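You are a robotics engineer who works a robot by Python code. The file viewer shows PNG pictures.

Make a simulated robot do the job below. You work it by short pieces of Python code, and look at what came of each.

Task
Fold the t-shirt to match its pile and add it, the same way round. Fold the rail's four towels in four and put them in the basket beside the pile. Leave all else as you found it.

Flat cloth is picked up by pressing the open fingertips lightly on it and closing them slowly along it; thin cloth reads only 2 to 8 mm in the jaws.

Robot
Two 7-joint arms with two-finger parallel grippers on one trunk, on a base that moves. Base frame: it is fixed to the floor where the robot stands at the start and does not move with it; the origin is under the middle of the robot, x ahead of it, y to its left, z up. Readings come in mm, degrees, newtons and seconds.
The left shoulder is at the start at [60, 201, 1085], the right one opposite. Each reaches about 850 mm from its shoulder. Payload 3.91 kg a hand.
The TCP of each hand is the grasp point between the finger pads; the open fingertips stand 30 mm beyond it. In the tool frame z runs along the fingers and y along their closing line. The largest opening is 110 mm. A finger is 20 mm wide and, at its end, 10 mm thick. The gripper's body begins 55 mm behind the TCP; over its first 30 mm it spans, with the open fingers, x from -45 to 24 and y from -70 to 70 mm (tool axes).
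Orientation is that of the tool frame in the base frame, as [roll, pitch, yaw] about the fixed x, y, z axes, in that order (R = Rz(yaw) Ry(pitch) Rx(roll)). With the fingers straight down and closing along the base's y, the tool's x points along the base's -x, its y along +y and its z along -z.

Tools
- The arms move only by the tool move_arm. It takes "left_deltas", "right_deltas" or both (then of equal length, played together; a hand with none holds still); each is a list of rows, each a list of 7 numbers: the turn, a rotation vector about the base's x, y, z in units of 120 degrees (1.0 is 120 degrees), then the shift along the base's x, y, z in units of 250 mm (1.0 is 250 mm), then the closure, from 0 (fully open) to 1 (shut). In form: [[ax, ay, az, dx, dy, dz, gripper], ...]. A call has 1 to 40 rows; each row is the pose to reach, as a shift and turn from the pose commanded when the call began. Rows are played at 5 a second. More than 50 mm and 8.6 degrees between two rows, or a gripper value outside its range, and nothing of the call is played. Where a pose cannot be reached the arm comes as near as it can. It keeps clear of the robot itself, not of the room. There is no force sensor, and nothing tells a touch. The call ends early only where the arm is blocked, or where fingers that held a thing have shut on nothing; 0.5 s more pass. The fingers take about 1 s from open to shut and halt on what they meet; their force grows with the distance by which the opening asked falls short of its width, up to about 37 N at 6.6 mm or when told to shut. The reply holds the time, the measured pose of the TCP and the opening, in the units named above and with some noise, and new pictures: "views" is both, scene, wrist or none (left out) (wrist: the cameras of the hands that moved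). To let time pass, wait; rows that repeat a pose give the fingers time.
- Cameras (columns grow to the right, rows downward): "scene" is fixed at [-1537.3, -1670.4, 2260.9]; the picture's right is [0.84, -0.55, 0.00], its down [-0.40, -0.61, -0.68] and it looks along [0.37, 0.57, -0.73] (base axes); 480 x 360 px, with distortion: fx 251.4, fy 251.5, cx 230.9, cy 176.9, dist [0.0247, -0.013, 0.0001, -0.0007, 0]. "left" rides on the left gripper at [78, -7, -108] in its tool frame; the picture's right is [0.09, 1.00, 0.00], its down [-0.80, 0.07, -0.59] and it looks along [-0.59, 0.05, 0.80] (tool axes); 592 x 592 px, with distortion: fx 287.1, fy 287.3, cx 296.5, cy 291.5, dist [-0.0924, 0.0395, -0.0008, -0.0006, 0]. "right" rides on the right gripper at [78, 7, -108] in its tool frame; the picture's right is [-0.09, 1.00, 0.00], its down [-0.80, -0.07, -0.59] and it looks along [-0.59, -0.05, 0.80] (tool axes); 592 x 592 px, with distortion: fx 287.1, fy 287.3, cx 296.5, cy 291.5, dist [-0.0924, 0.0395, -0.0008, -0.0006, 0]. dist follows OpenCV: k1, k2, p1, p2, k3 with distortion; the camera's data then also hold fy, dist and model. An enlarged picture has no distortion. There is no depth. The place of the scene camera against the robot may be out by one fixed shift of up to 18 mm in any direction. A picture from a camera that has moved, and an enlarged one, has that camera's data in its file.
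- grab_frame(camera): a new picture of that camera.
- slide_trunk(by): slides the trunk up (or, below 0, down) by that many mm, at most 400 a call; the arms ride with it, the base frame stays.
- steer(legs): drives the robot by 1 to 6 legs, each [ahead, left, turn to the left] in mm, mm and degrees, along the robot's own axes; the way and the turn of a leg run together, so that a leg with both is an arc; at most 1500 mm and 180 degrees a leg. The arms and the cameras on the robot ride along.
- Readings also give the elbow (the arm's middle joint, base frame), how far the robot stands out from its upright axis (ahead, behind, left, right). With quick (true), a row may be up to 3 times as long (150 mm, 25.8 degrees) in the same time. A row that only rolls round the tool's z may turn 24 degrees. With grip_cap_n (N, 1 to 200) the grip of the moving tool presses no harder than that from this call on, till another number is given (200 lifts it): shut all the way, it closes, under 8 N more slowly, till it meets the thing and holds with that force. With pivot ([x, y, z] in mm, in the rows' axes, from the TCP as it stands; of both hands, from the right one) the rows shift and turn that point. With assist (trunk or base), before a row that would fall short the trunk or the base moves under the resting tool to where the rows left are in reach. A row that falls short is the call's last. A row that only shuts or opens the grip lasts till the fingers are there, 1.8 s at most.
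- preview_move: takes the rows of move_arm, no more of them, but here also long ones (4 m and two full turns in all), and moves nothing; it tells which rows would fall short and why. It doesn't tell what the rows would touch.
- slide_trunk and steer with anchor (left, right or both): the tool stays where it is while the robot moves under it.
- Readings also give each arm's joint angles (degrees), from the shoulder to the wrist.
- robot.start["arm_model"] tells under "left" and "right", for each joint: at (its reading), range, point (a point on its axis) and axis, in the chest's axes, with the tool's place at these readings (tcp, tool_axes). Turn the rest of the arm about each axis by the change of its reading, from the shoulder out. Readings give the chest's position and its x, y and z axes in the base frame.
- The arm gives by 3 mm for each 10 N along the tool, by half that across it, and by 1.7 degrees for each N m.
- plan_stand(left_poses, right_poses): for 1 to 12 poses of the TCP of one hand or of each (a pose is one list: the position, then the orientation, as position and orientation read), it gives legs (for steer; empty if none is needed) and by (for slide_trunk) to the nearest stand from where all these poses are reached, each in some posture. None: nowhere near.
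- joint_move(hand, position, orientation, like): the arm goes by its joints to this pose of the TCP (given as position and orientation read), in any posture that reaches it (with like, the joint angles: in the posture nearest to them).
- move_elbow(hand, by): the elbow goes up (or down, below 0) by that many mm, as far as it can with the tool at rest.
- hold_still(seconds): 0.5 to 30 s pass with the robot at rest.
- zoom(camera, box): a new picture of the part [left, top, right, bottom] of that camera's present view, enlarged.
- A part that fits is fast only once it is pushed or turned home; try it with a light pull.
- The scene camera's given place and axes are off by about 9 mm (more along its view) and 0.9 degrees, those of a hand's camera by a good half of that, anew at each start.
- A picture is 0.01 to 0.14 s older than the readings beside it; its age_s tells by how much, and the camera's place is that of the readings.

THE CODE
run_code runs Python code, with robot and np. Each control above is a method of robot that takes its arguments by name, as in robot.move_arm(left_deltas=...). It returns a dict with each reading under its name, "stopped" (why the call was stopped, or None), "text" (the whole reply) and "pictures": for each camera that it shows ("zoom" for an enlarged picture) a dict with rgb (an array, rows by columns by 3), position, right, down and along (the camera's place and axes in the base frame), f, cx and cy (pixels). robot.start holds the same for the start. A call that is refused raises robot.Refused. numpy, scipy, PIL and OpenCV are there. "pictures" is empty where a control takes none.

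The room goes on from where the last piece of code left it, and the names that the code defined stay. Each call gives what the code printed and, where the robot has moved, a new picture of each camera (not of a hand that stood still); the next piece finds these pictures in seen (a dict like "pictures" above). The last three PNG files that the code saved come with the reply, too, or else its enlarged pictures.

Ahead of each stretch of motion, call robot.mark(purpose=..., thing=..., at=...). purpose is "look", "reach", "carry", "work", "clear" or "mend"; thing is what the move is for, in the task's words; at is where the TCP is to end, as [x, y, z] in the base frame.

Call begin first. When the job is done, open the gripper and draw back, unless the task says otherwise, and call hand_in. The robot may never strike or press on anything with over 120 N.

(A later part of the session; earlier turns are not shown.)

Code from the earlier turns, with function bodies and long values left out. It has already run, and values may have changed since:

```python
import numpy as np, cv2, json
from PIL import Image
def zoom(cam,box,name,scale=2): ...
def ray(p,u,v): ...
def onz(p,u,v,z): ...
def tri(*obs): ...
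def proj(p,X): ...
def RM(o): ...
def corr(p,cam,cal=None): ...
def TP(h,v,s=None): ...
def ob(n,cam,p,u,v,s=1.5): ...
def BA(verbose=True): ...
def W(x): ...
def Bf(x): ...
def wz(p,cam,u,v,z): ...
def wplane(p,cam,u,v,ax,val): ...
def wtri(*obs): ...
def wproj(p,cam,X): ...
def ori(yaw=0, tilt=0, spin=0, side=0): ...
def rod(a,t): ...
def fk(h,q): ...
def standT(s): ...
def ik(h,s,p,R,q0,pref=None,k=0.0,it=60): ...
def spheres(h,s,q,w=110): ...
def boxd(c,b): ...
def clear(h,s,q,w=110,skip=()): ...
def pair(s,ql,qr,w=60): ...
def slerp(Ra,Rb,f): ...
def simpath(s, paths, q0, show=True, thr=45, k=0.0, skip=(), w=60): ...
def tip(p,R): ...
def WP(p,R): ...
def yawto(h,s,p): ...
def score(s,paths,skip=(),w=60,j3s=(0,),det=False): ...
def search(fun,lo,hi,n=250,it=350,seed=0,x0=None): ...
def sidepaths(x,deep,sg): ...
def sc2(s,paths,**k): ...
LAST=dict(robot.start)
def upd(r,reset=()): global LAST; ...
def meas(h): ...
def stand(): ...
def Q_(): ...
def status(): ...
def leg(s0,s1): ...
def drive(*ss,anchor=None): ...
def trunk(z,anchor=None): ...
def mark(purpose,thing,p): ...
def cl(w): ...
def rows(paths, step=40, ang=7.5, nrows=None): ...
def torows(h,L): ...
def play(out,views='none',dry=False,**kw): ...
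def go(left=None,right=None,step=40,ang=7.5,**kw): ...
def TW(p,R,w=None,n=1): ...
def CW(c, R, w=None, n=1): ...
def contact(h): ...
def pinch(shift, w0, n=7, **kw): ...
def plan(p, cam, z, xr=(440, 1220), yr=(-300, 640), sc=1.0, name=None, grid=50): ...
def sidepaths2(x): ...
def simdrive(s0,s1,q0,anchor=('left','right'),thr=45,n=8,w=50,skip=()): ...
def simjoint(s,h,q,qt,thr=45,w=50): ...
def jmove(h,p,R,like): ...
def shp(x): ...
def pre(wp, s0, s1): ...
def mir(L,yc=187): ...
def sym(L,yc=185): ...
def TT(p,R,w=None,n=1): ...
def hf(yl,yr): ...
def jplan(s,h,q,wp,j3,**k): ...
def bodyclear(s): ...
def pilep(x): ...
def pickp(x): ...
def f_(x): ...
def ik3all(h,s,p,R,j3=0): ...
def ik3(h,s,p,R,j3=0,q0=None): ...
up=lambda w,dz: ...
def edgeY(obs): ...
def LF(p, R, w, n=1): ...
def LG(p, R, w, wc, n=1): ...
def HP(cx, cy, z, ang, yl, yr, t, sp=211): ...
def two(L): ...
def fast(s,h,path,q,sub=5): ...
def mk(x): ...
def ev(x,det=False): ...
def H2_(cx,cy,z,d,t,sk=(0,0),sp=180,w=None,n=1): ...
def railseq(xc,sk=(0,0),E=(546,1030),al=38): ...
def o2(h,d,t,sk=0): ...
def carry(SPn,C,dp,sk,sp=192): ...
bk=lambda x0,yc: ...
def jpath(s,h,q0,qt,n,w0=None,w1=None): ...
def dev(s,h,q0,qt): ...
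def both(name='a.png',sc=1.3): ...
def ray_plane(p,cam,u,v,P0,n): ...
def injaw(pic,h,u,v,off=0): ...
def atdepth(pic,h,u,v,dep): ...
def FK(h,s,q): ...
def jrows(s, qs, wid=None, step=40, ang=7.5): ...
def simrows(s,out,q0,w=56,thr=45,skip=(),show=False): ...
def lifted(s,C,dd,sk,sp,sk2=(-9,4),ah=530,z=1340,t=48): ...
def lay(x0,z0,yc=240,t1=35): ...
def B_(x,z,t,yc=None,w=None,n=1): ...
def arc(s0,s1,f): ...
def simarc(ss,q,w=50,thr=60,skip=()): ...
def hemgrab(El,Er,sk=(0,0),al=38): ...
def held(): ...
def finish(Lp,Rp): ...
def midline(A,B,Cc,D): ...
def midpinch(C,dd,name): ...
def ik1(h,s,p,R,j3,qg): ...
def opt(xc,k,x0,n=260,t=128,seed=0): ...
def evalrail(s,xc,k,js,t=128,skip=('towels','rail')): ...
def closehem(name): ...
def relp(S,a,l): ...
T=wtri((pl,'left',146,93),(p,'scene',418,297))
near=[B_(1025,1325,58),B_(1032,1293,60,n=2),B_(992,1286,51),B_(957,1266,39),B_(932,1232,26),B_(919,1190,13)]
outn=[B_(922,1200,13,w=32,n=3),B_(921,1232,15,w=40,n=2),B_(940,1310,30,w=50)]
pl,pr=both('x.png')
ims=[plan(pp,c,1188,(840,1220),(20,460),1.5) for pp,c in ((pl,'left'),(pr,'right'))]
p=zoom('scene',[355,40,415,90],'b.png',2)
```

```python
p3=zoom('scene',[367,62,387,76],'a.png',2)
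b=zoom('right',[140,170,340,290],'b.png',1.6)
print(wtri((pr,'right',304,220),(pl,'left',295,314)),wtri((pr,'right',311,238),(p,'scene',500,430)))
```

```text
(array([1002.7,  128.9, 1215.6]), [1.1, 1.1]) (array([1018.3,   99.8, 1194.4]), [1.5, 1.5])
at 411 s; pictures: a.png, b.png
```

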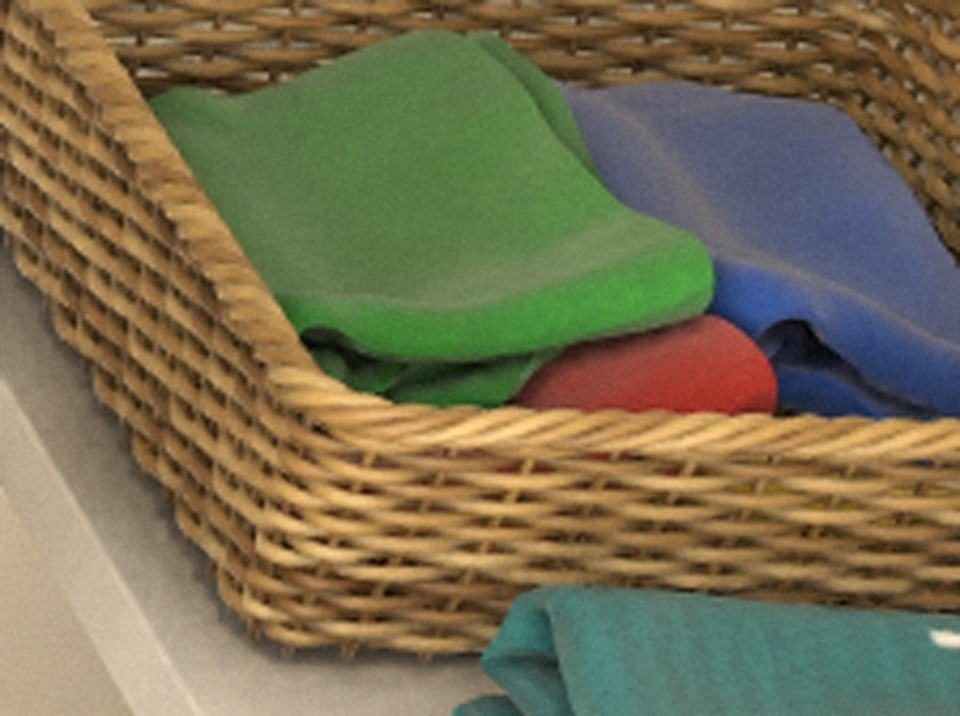

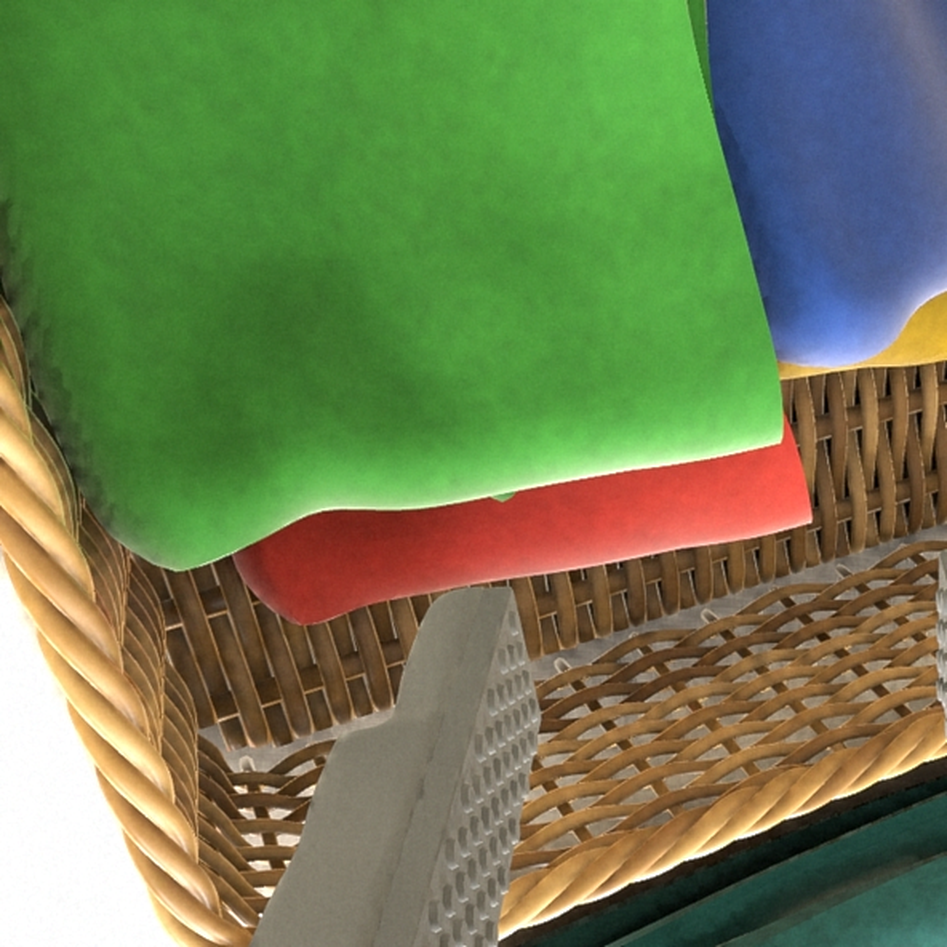

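```python
fin=[H2_(770,215,1320,0,32,(-5,2),230,110)]
simpath(stand(),two(fin),Q_(),w=110)
mark('clear','basket',fin[0][0][0])
go(**two(fin),step=30);status();pl,pr=both('x.png')
p=zoom('scene',[350,40,430,115],'a.png',2)
s0=robot.start['pictures']['scene']['rgb'];s1_=robot.grab_frame(camera='scene')['pictures']['scene']['rgb']
d=np.abs(cv2.GaussianBlur(s0.astype('f4'),(3,3),0)-cv2.GaussianBlur(s1_.astype('f4'),(3,3),0)).max(2)
Image.fromarray(np.vstack([np.hstack([s0,s1_]),np.hstack([np.dstack([np.clip(d*4,0,255).astype('u1')]*3),np.zeros_like(s0)])])).resize((1920,1440),Image.LANCZOS).save('b.png')
```

```text
0 l [ 754  333 1345] q [-42 -14   6  91 -30  90 -53] el [ 441  536 1373]  {'rail': (-7, 'upper'), 'towels': (-7, 'upper'), 'wallY': (37, 'upper')} 
0 r [ 754   99 1345] q [-64  -2  -2  87 -36  93 143] el [ 502 -157 1398]  {} 
t 413.5 stand [ 446.7  170.     0.4 1084.9]
  left tcp [ 753.9  331.3 1345.6] tip [ 769.8  328.7 1320.3] d [-0.3 -1.3  0.3] ang 0.1 w 109.9 q [-44 -15   5  91 -31  90 -52] el [ 447.  539. 1372.] {'wallY': (33, 'upper'), 'rail': (-11, 'upper'), 'towels': (-11, 'upper')}
  right tcp [ 753.8   98.5 1345.2] tip [ 769.7   99.6 1319.7] d [-0.3 -0.5 -0.2] ang 0.2 w 109.9 q [-63  -3   0  87 -36  94 144] el [ 504. -159. 1398.] {}
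at 413 s; pictures: scene, right, left, x.png, a.png, b.png
```

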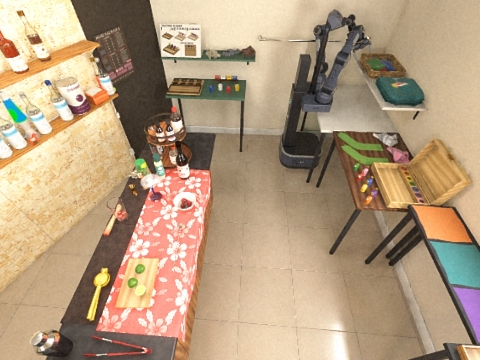

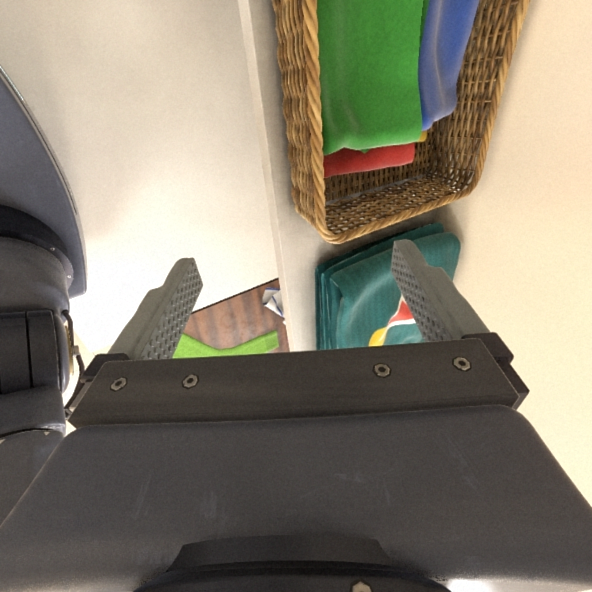

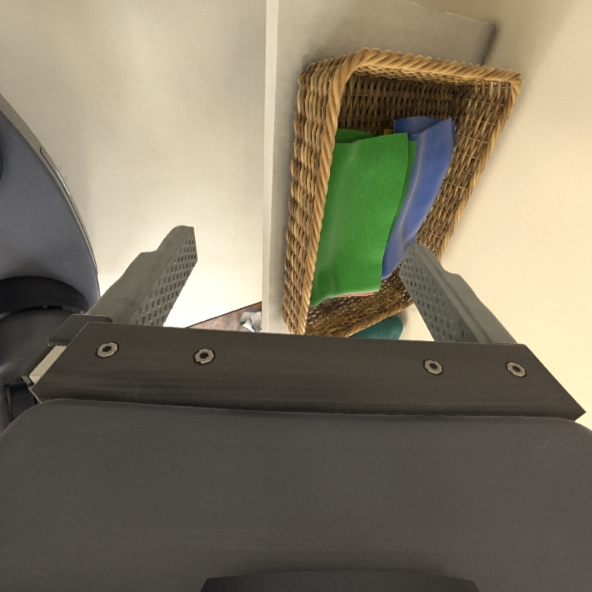

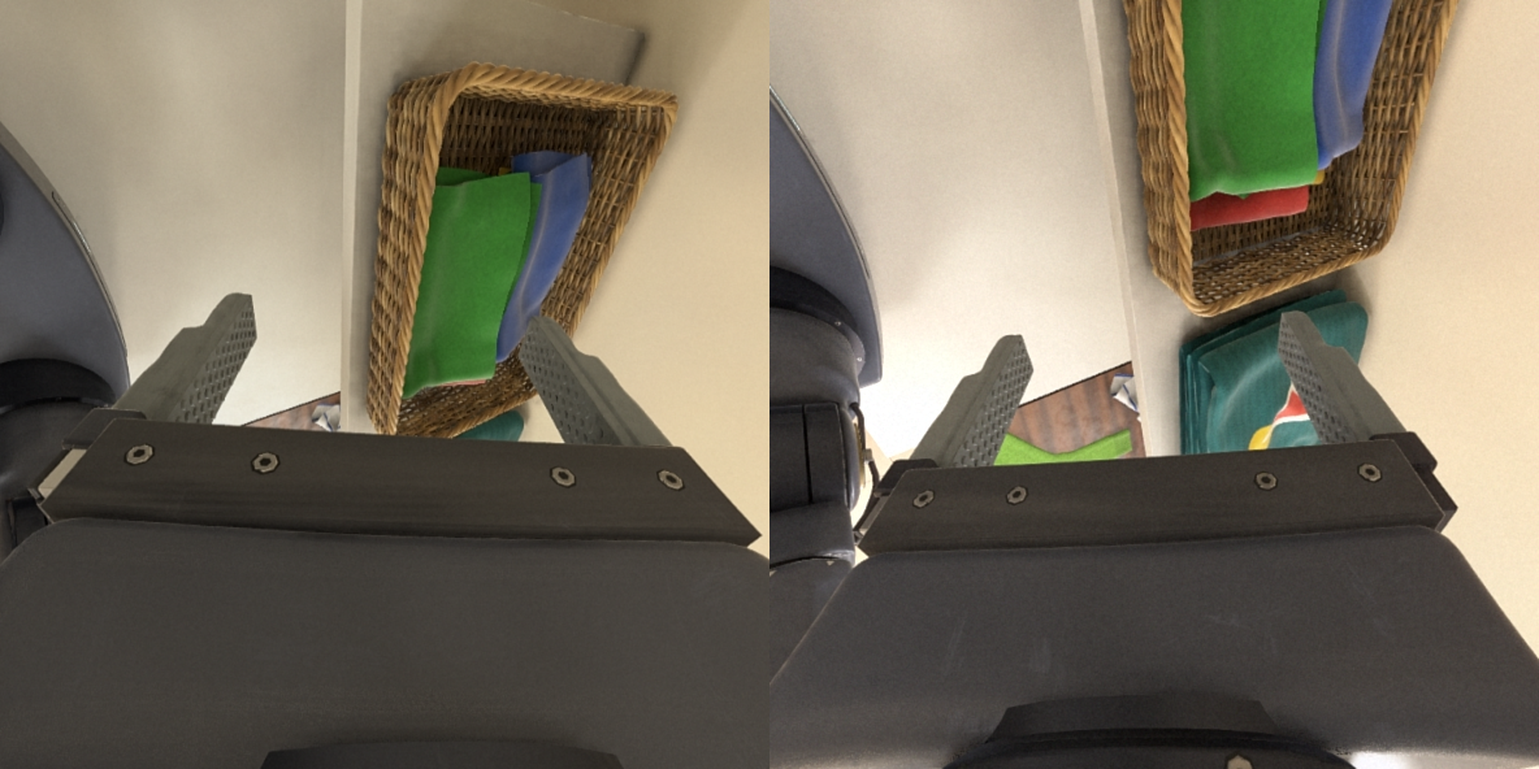

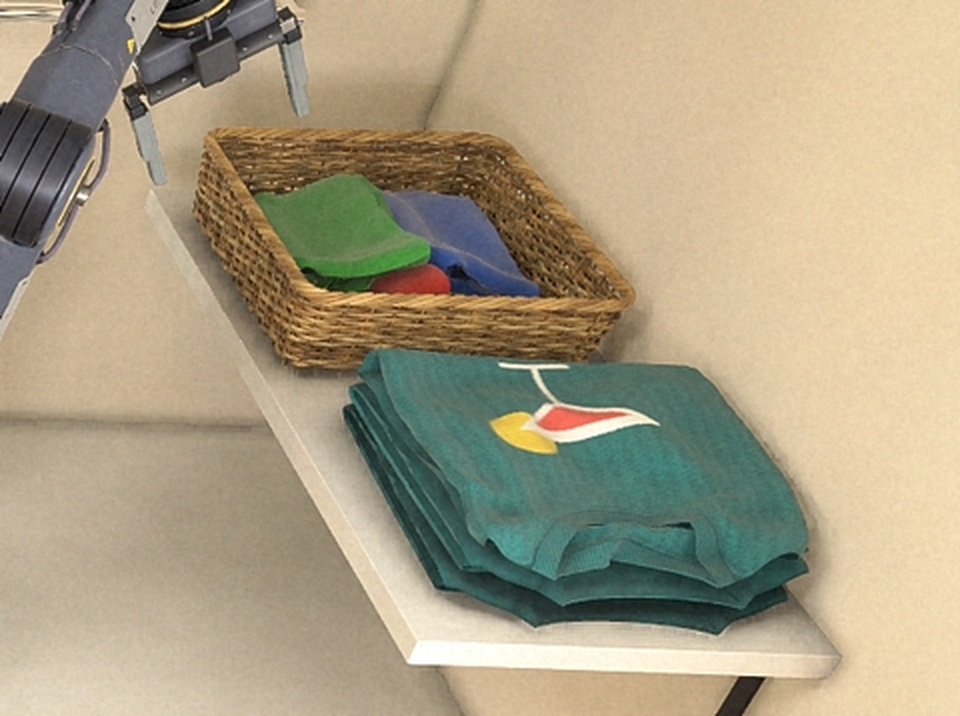

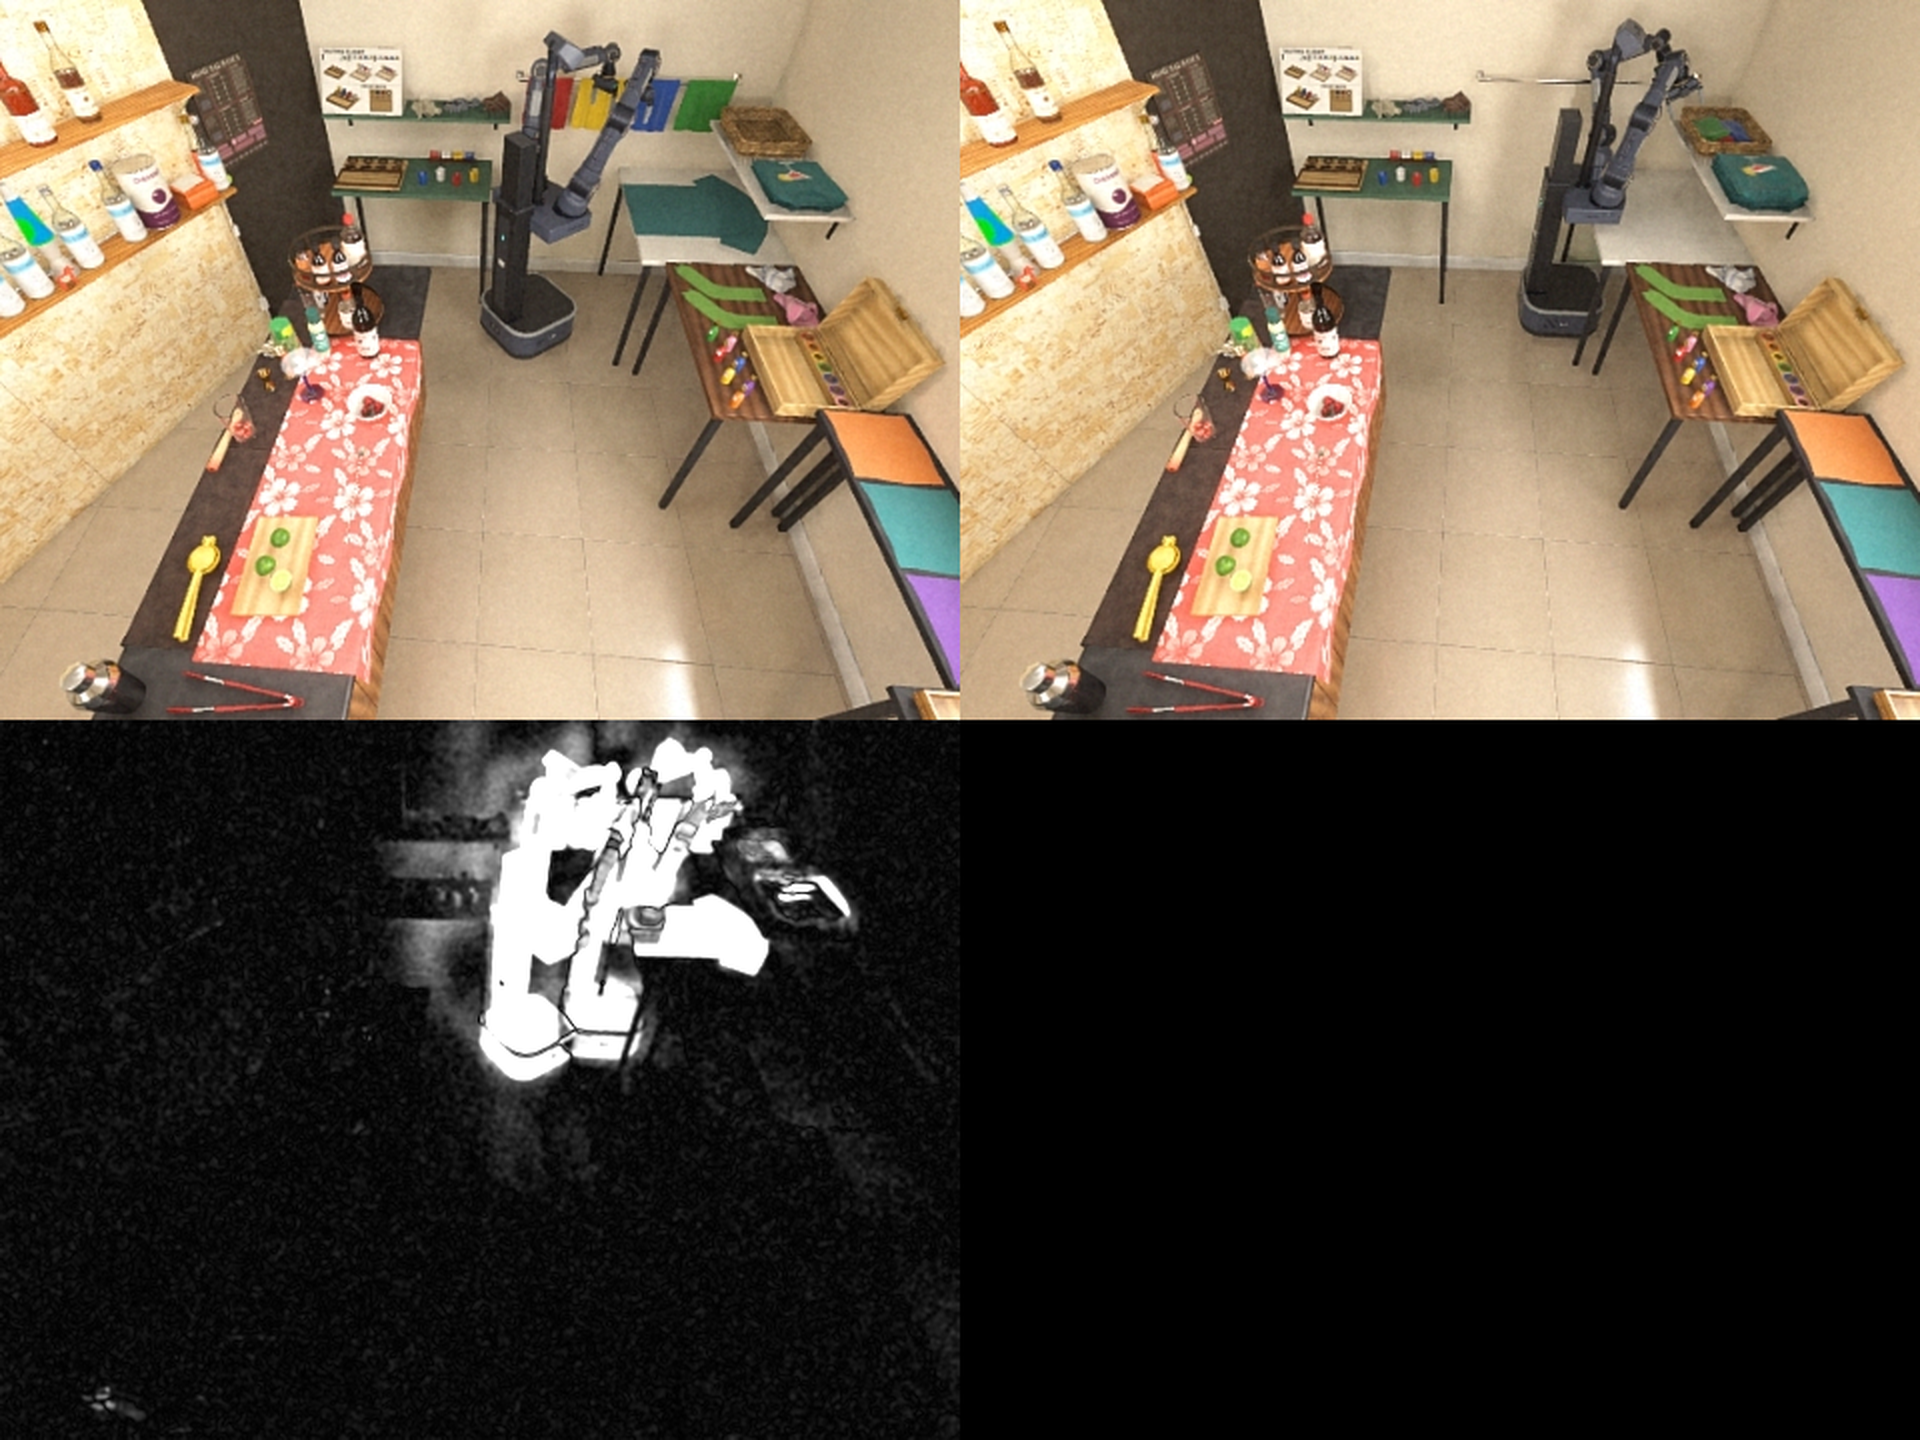

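```python
p=zoom('scene',[295,10,365,65],'a.png',2)
s=stand();Rs,ts=standT(s);x,R,P,Ax=fk('left',Q_()['left']);sh=Rs@P[1]+ts;el=Rs@P[3]+ts;print(sh.round(),el.round(),LAST.get('stopped'),LAST['text'][:200])
for y in (556,560,565):
    d=(el-sh)[1:];d/=np.linalg.norm(d);v=np.array([y,1270])-sh[1:];print(y,'axis to rail centre %.0f'%abs(v[0]*d[1]-v[1]*d[0]))
for P_ in ((470,560,1270),tuple(sh+(el-sh)*.75)): print(np.round(wproj(p,'scene',P_)))
simarc([s,(250,70,0,1085)],Q_(),w=110)
```

```text
[ 504.  372. 1085.] [ 441.  540. 1372.] None t: 413.5
left_position: [799.8, -196.1, 1345.6]
left_orientation: [147.8, 4.3, 49.8]
left_width: 109.9
left_joint angles: [-44.2, -14.7, 5.1, 91.2, -31.0, 90.5, -52.1]
left_elbow: [682.9, 156.0, 1372.
556 axis to rail centre 65
560 axis to rail centre 69
565 axis to rail centre 73
[336. 400.]
[341. 388.]
leg [-197.1, -99.3, -0.4] mid [ 348.  120.    0. 1085.] {'left': {'wallY': (40, 'upper'), 'rail': (-5, 'upper'), 'towels': (-5, 'upper')}, 'right': {}} (55, 'chest-table', '', 0)
at 413 s; pictures: a.png
```

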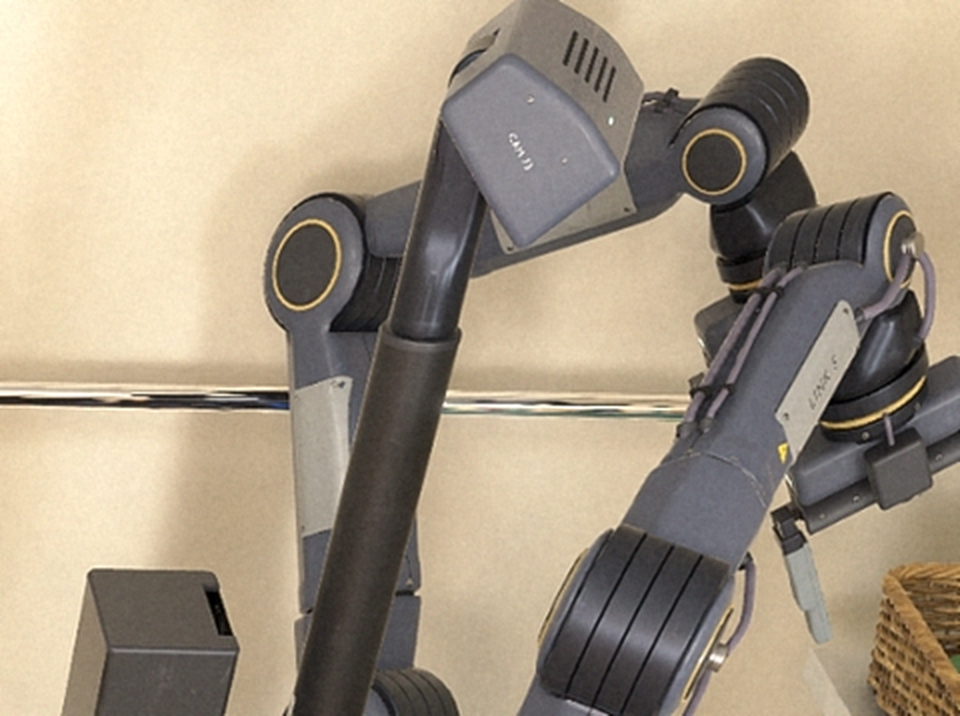

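```python
mark('clear','basket',(557,115,1345))
drive((250,70,0,1085));status()
p=zoom('scene',[350,40,430,115],'a.png',2)
p=zoom('scene',[250,20,380,70],'b.png',2)
```

```text
t 415.2 stand [ 258.3   73.4    0.2 1084.9]
  left tcp [ 559.8  231.3 1345. ] tip [ 575.6  228.6 1319.7] d [0. 0. 0.] ang 0.0 w 109.9 q [-44 -15   5  91 -31  90 -52] el [ 251.  440. 1372.] {}
  right tcp [ 558.7   -2.1 1345.2] tip [ 574.6   -1.1 1319.8] d [0. 0. 0.] ang 0.0 w 109.9 q [-63  -3   0  87 -36  94 144] el [ 307. -261. 1397.] {}
at 415 s; pictures: scene, right, left, a.png, b.png
```

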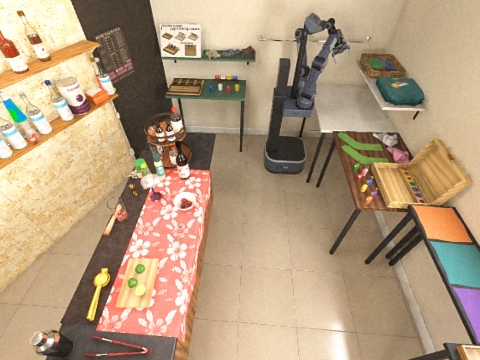

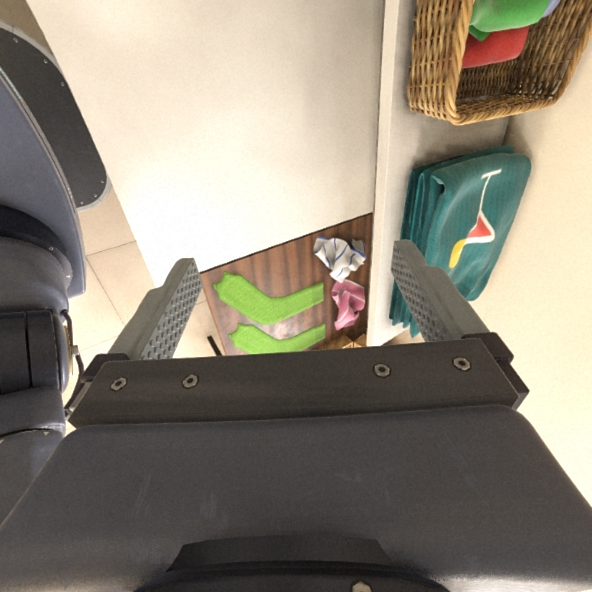

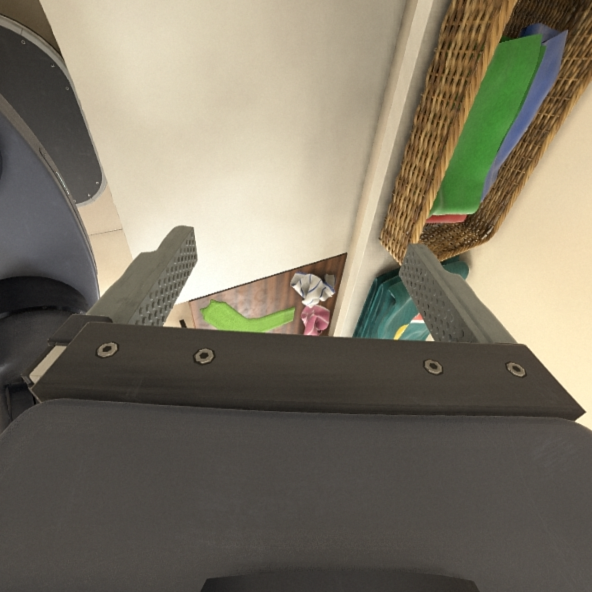

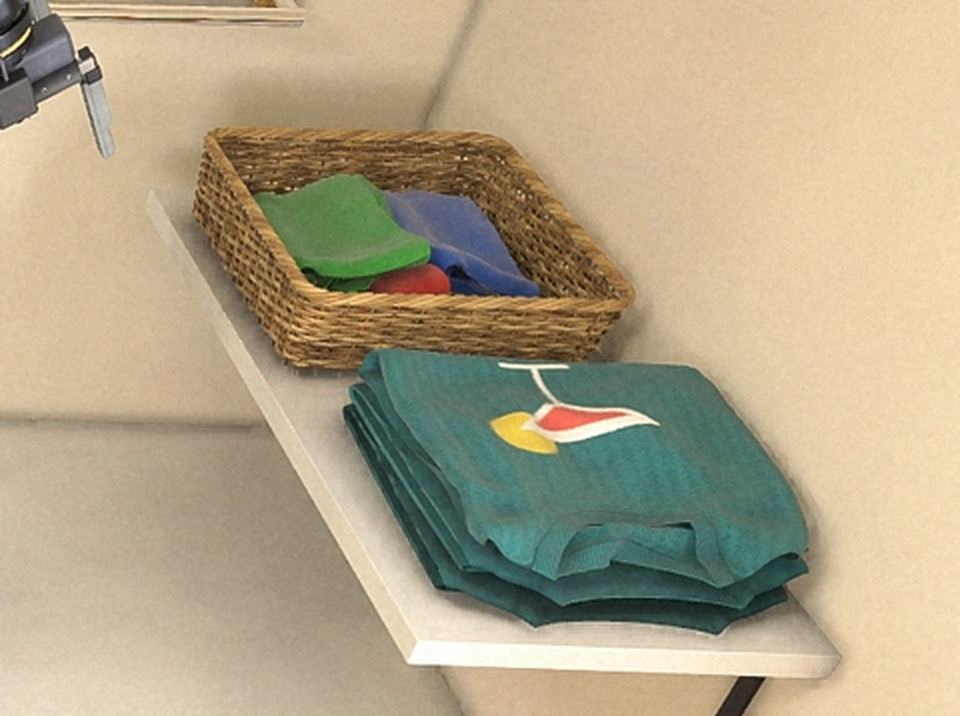

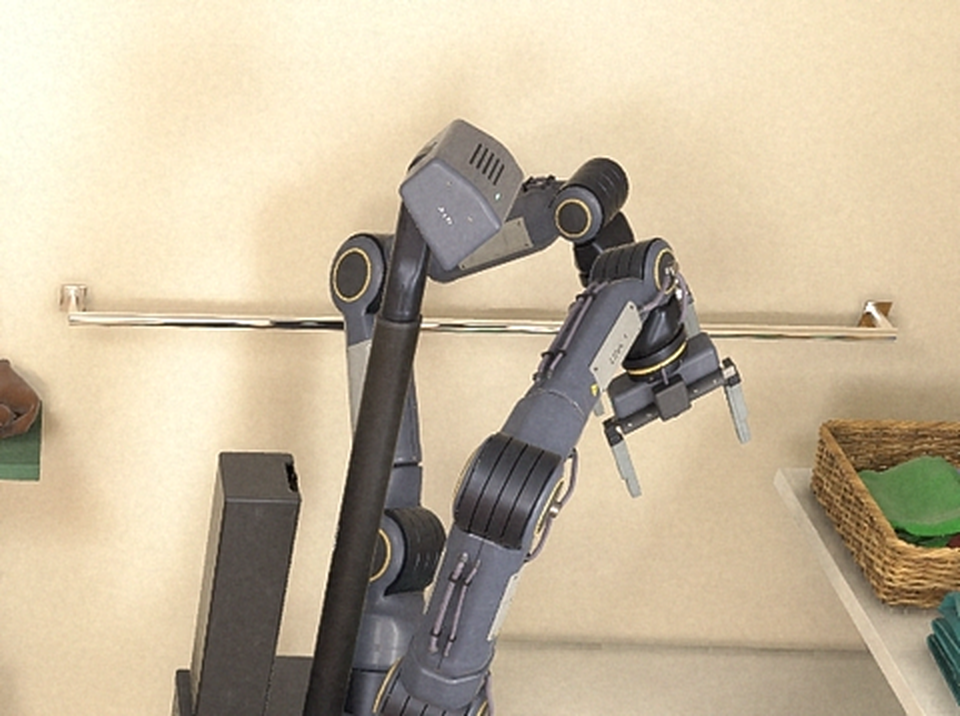

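```python
b=zoom('right',[450,0,570,80],'a.png',1.6)
a=zoom('left',[410,10,590,240],'b.png',1.6)
```

```text
at 415 s; pictures: a.png, b.png
```

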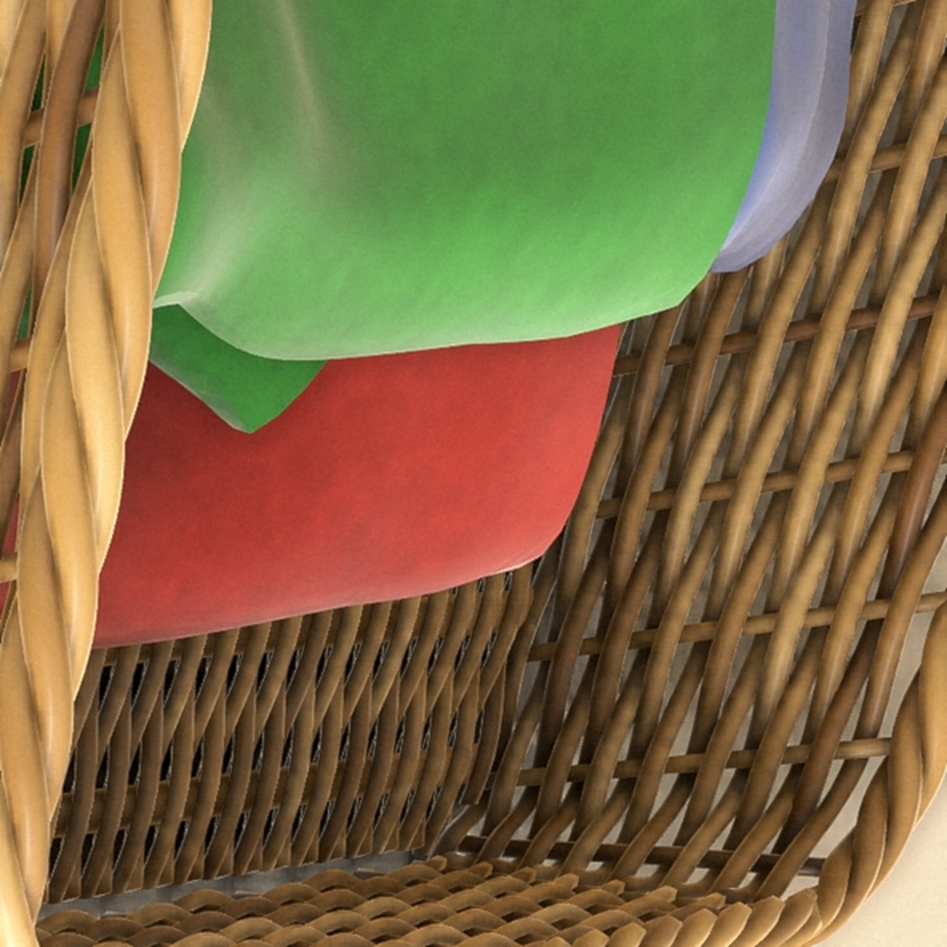

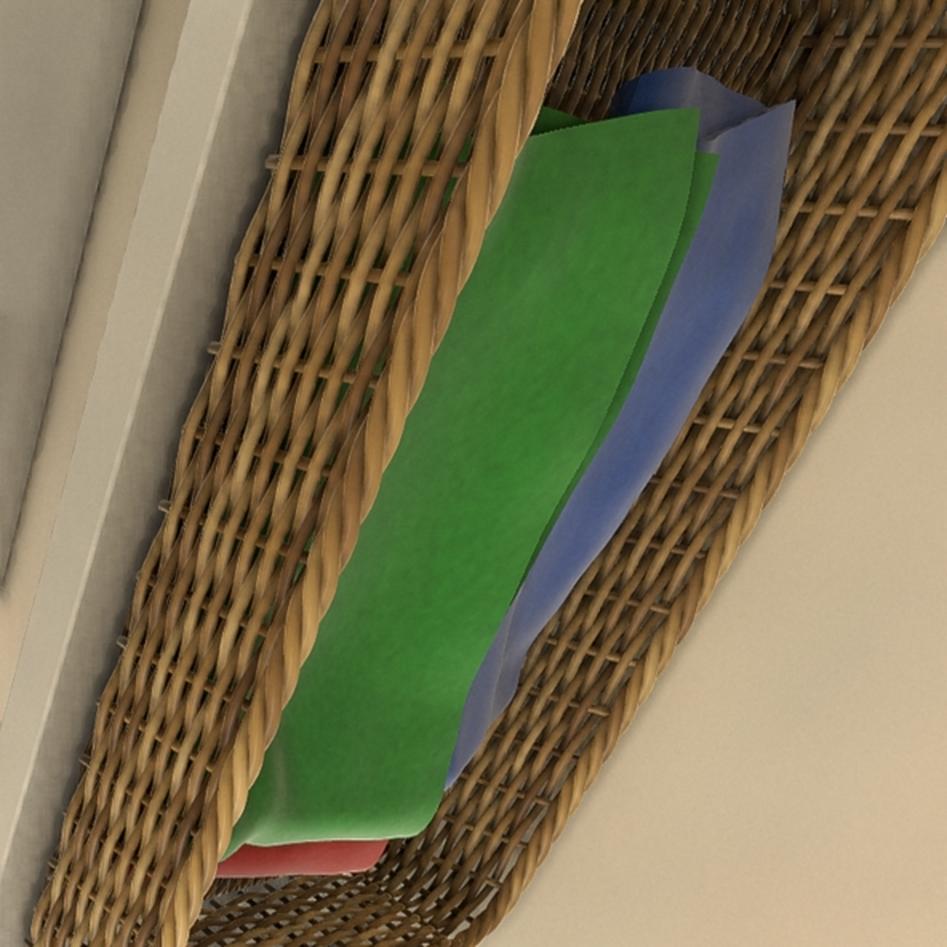

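Request:
hand_in()

```text
Handed in.
```

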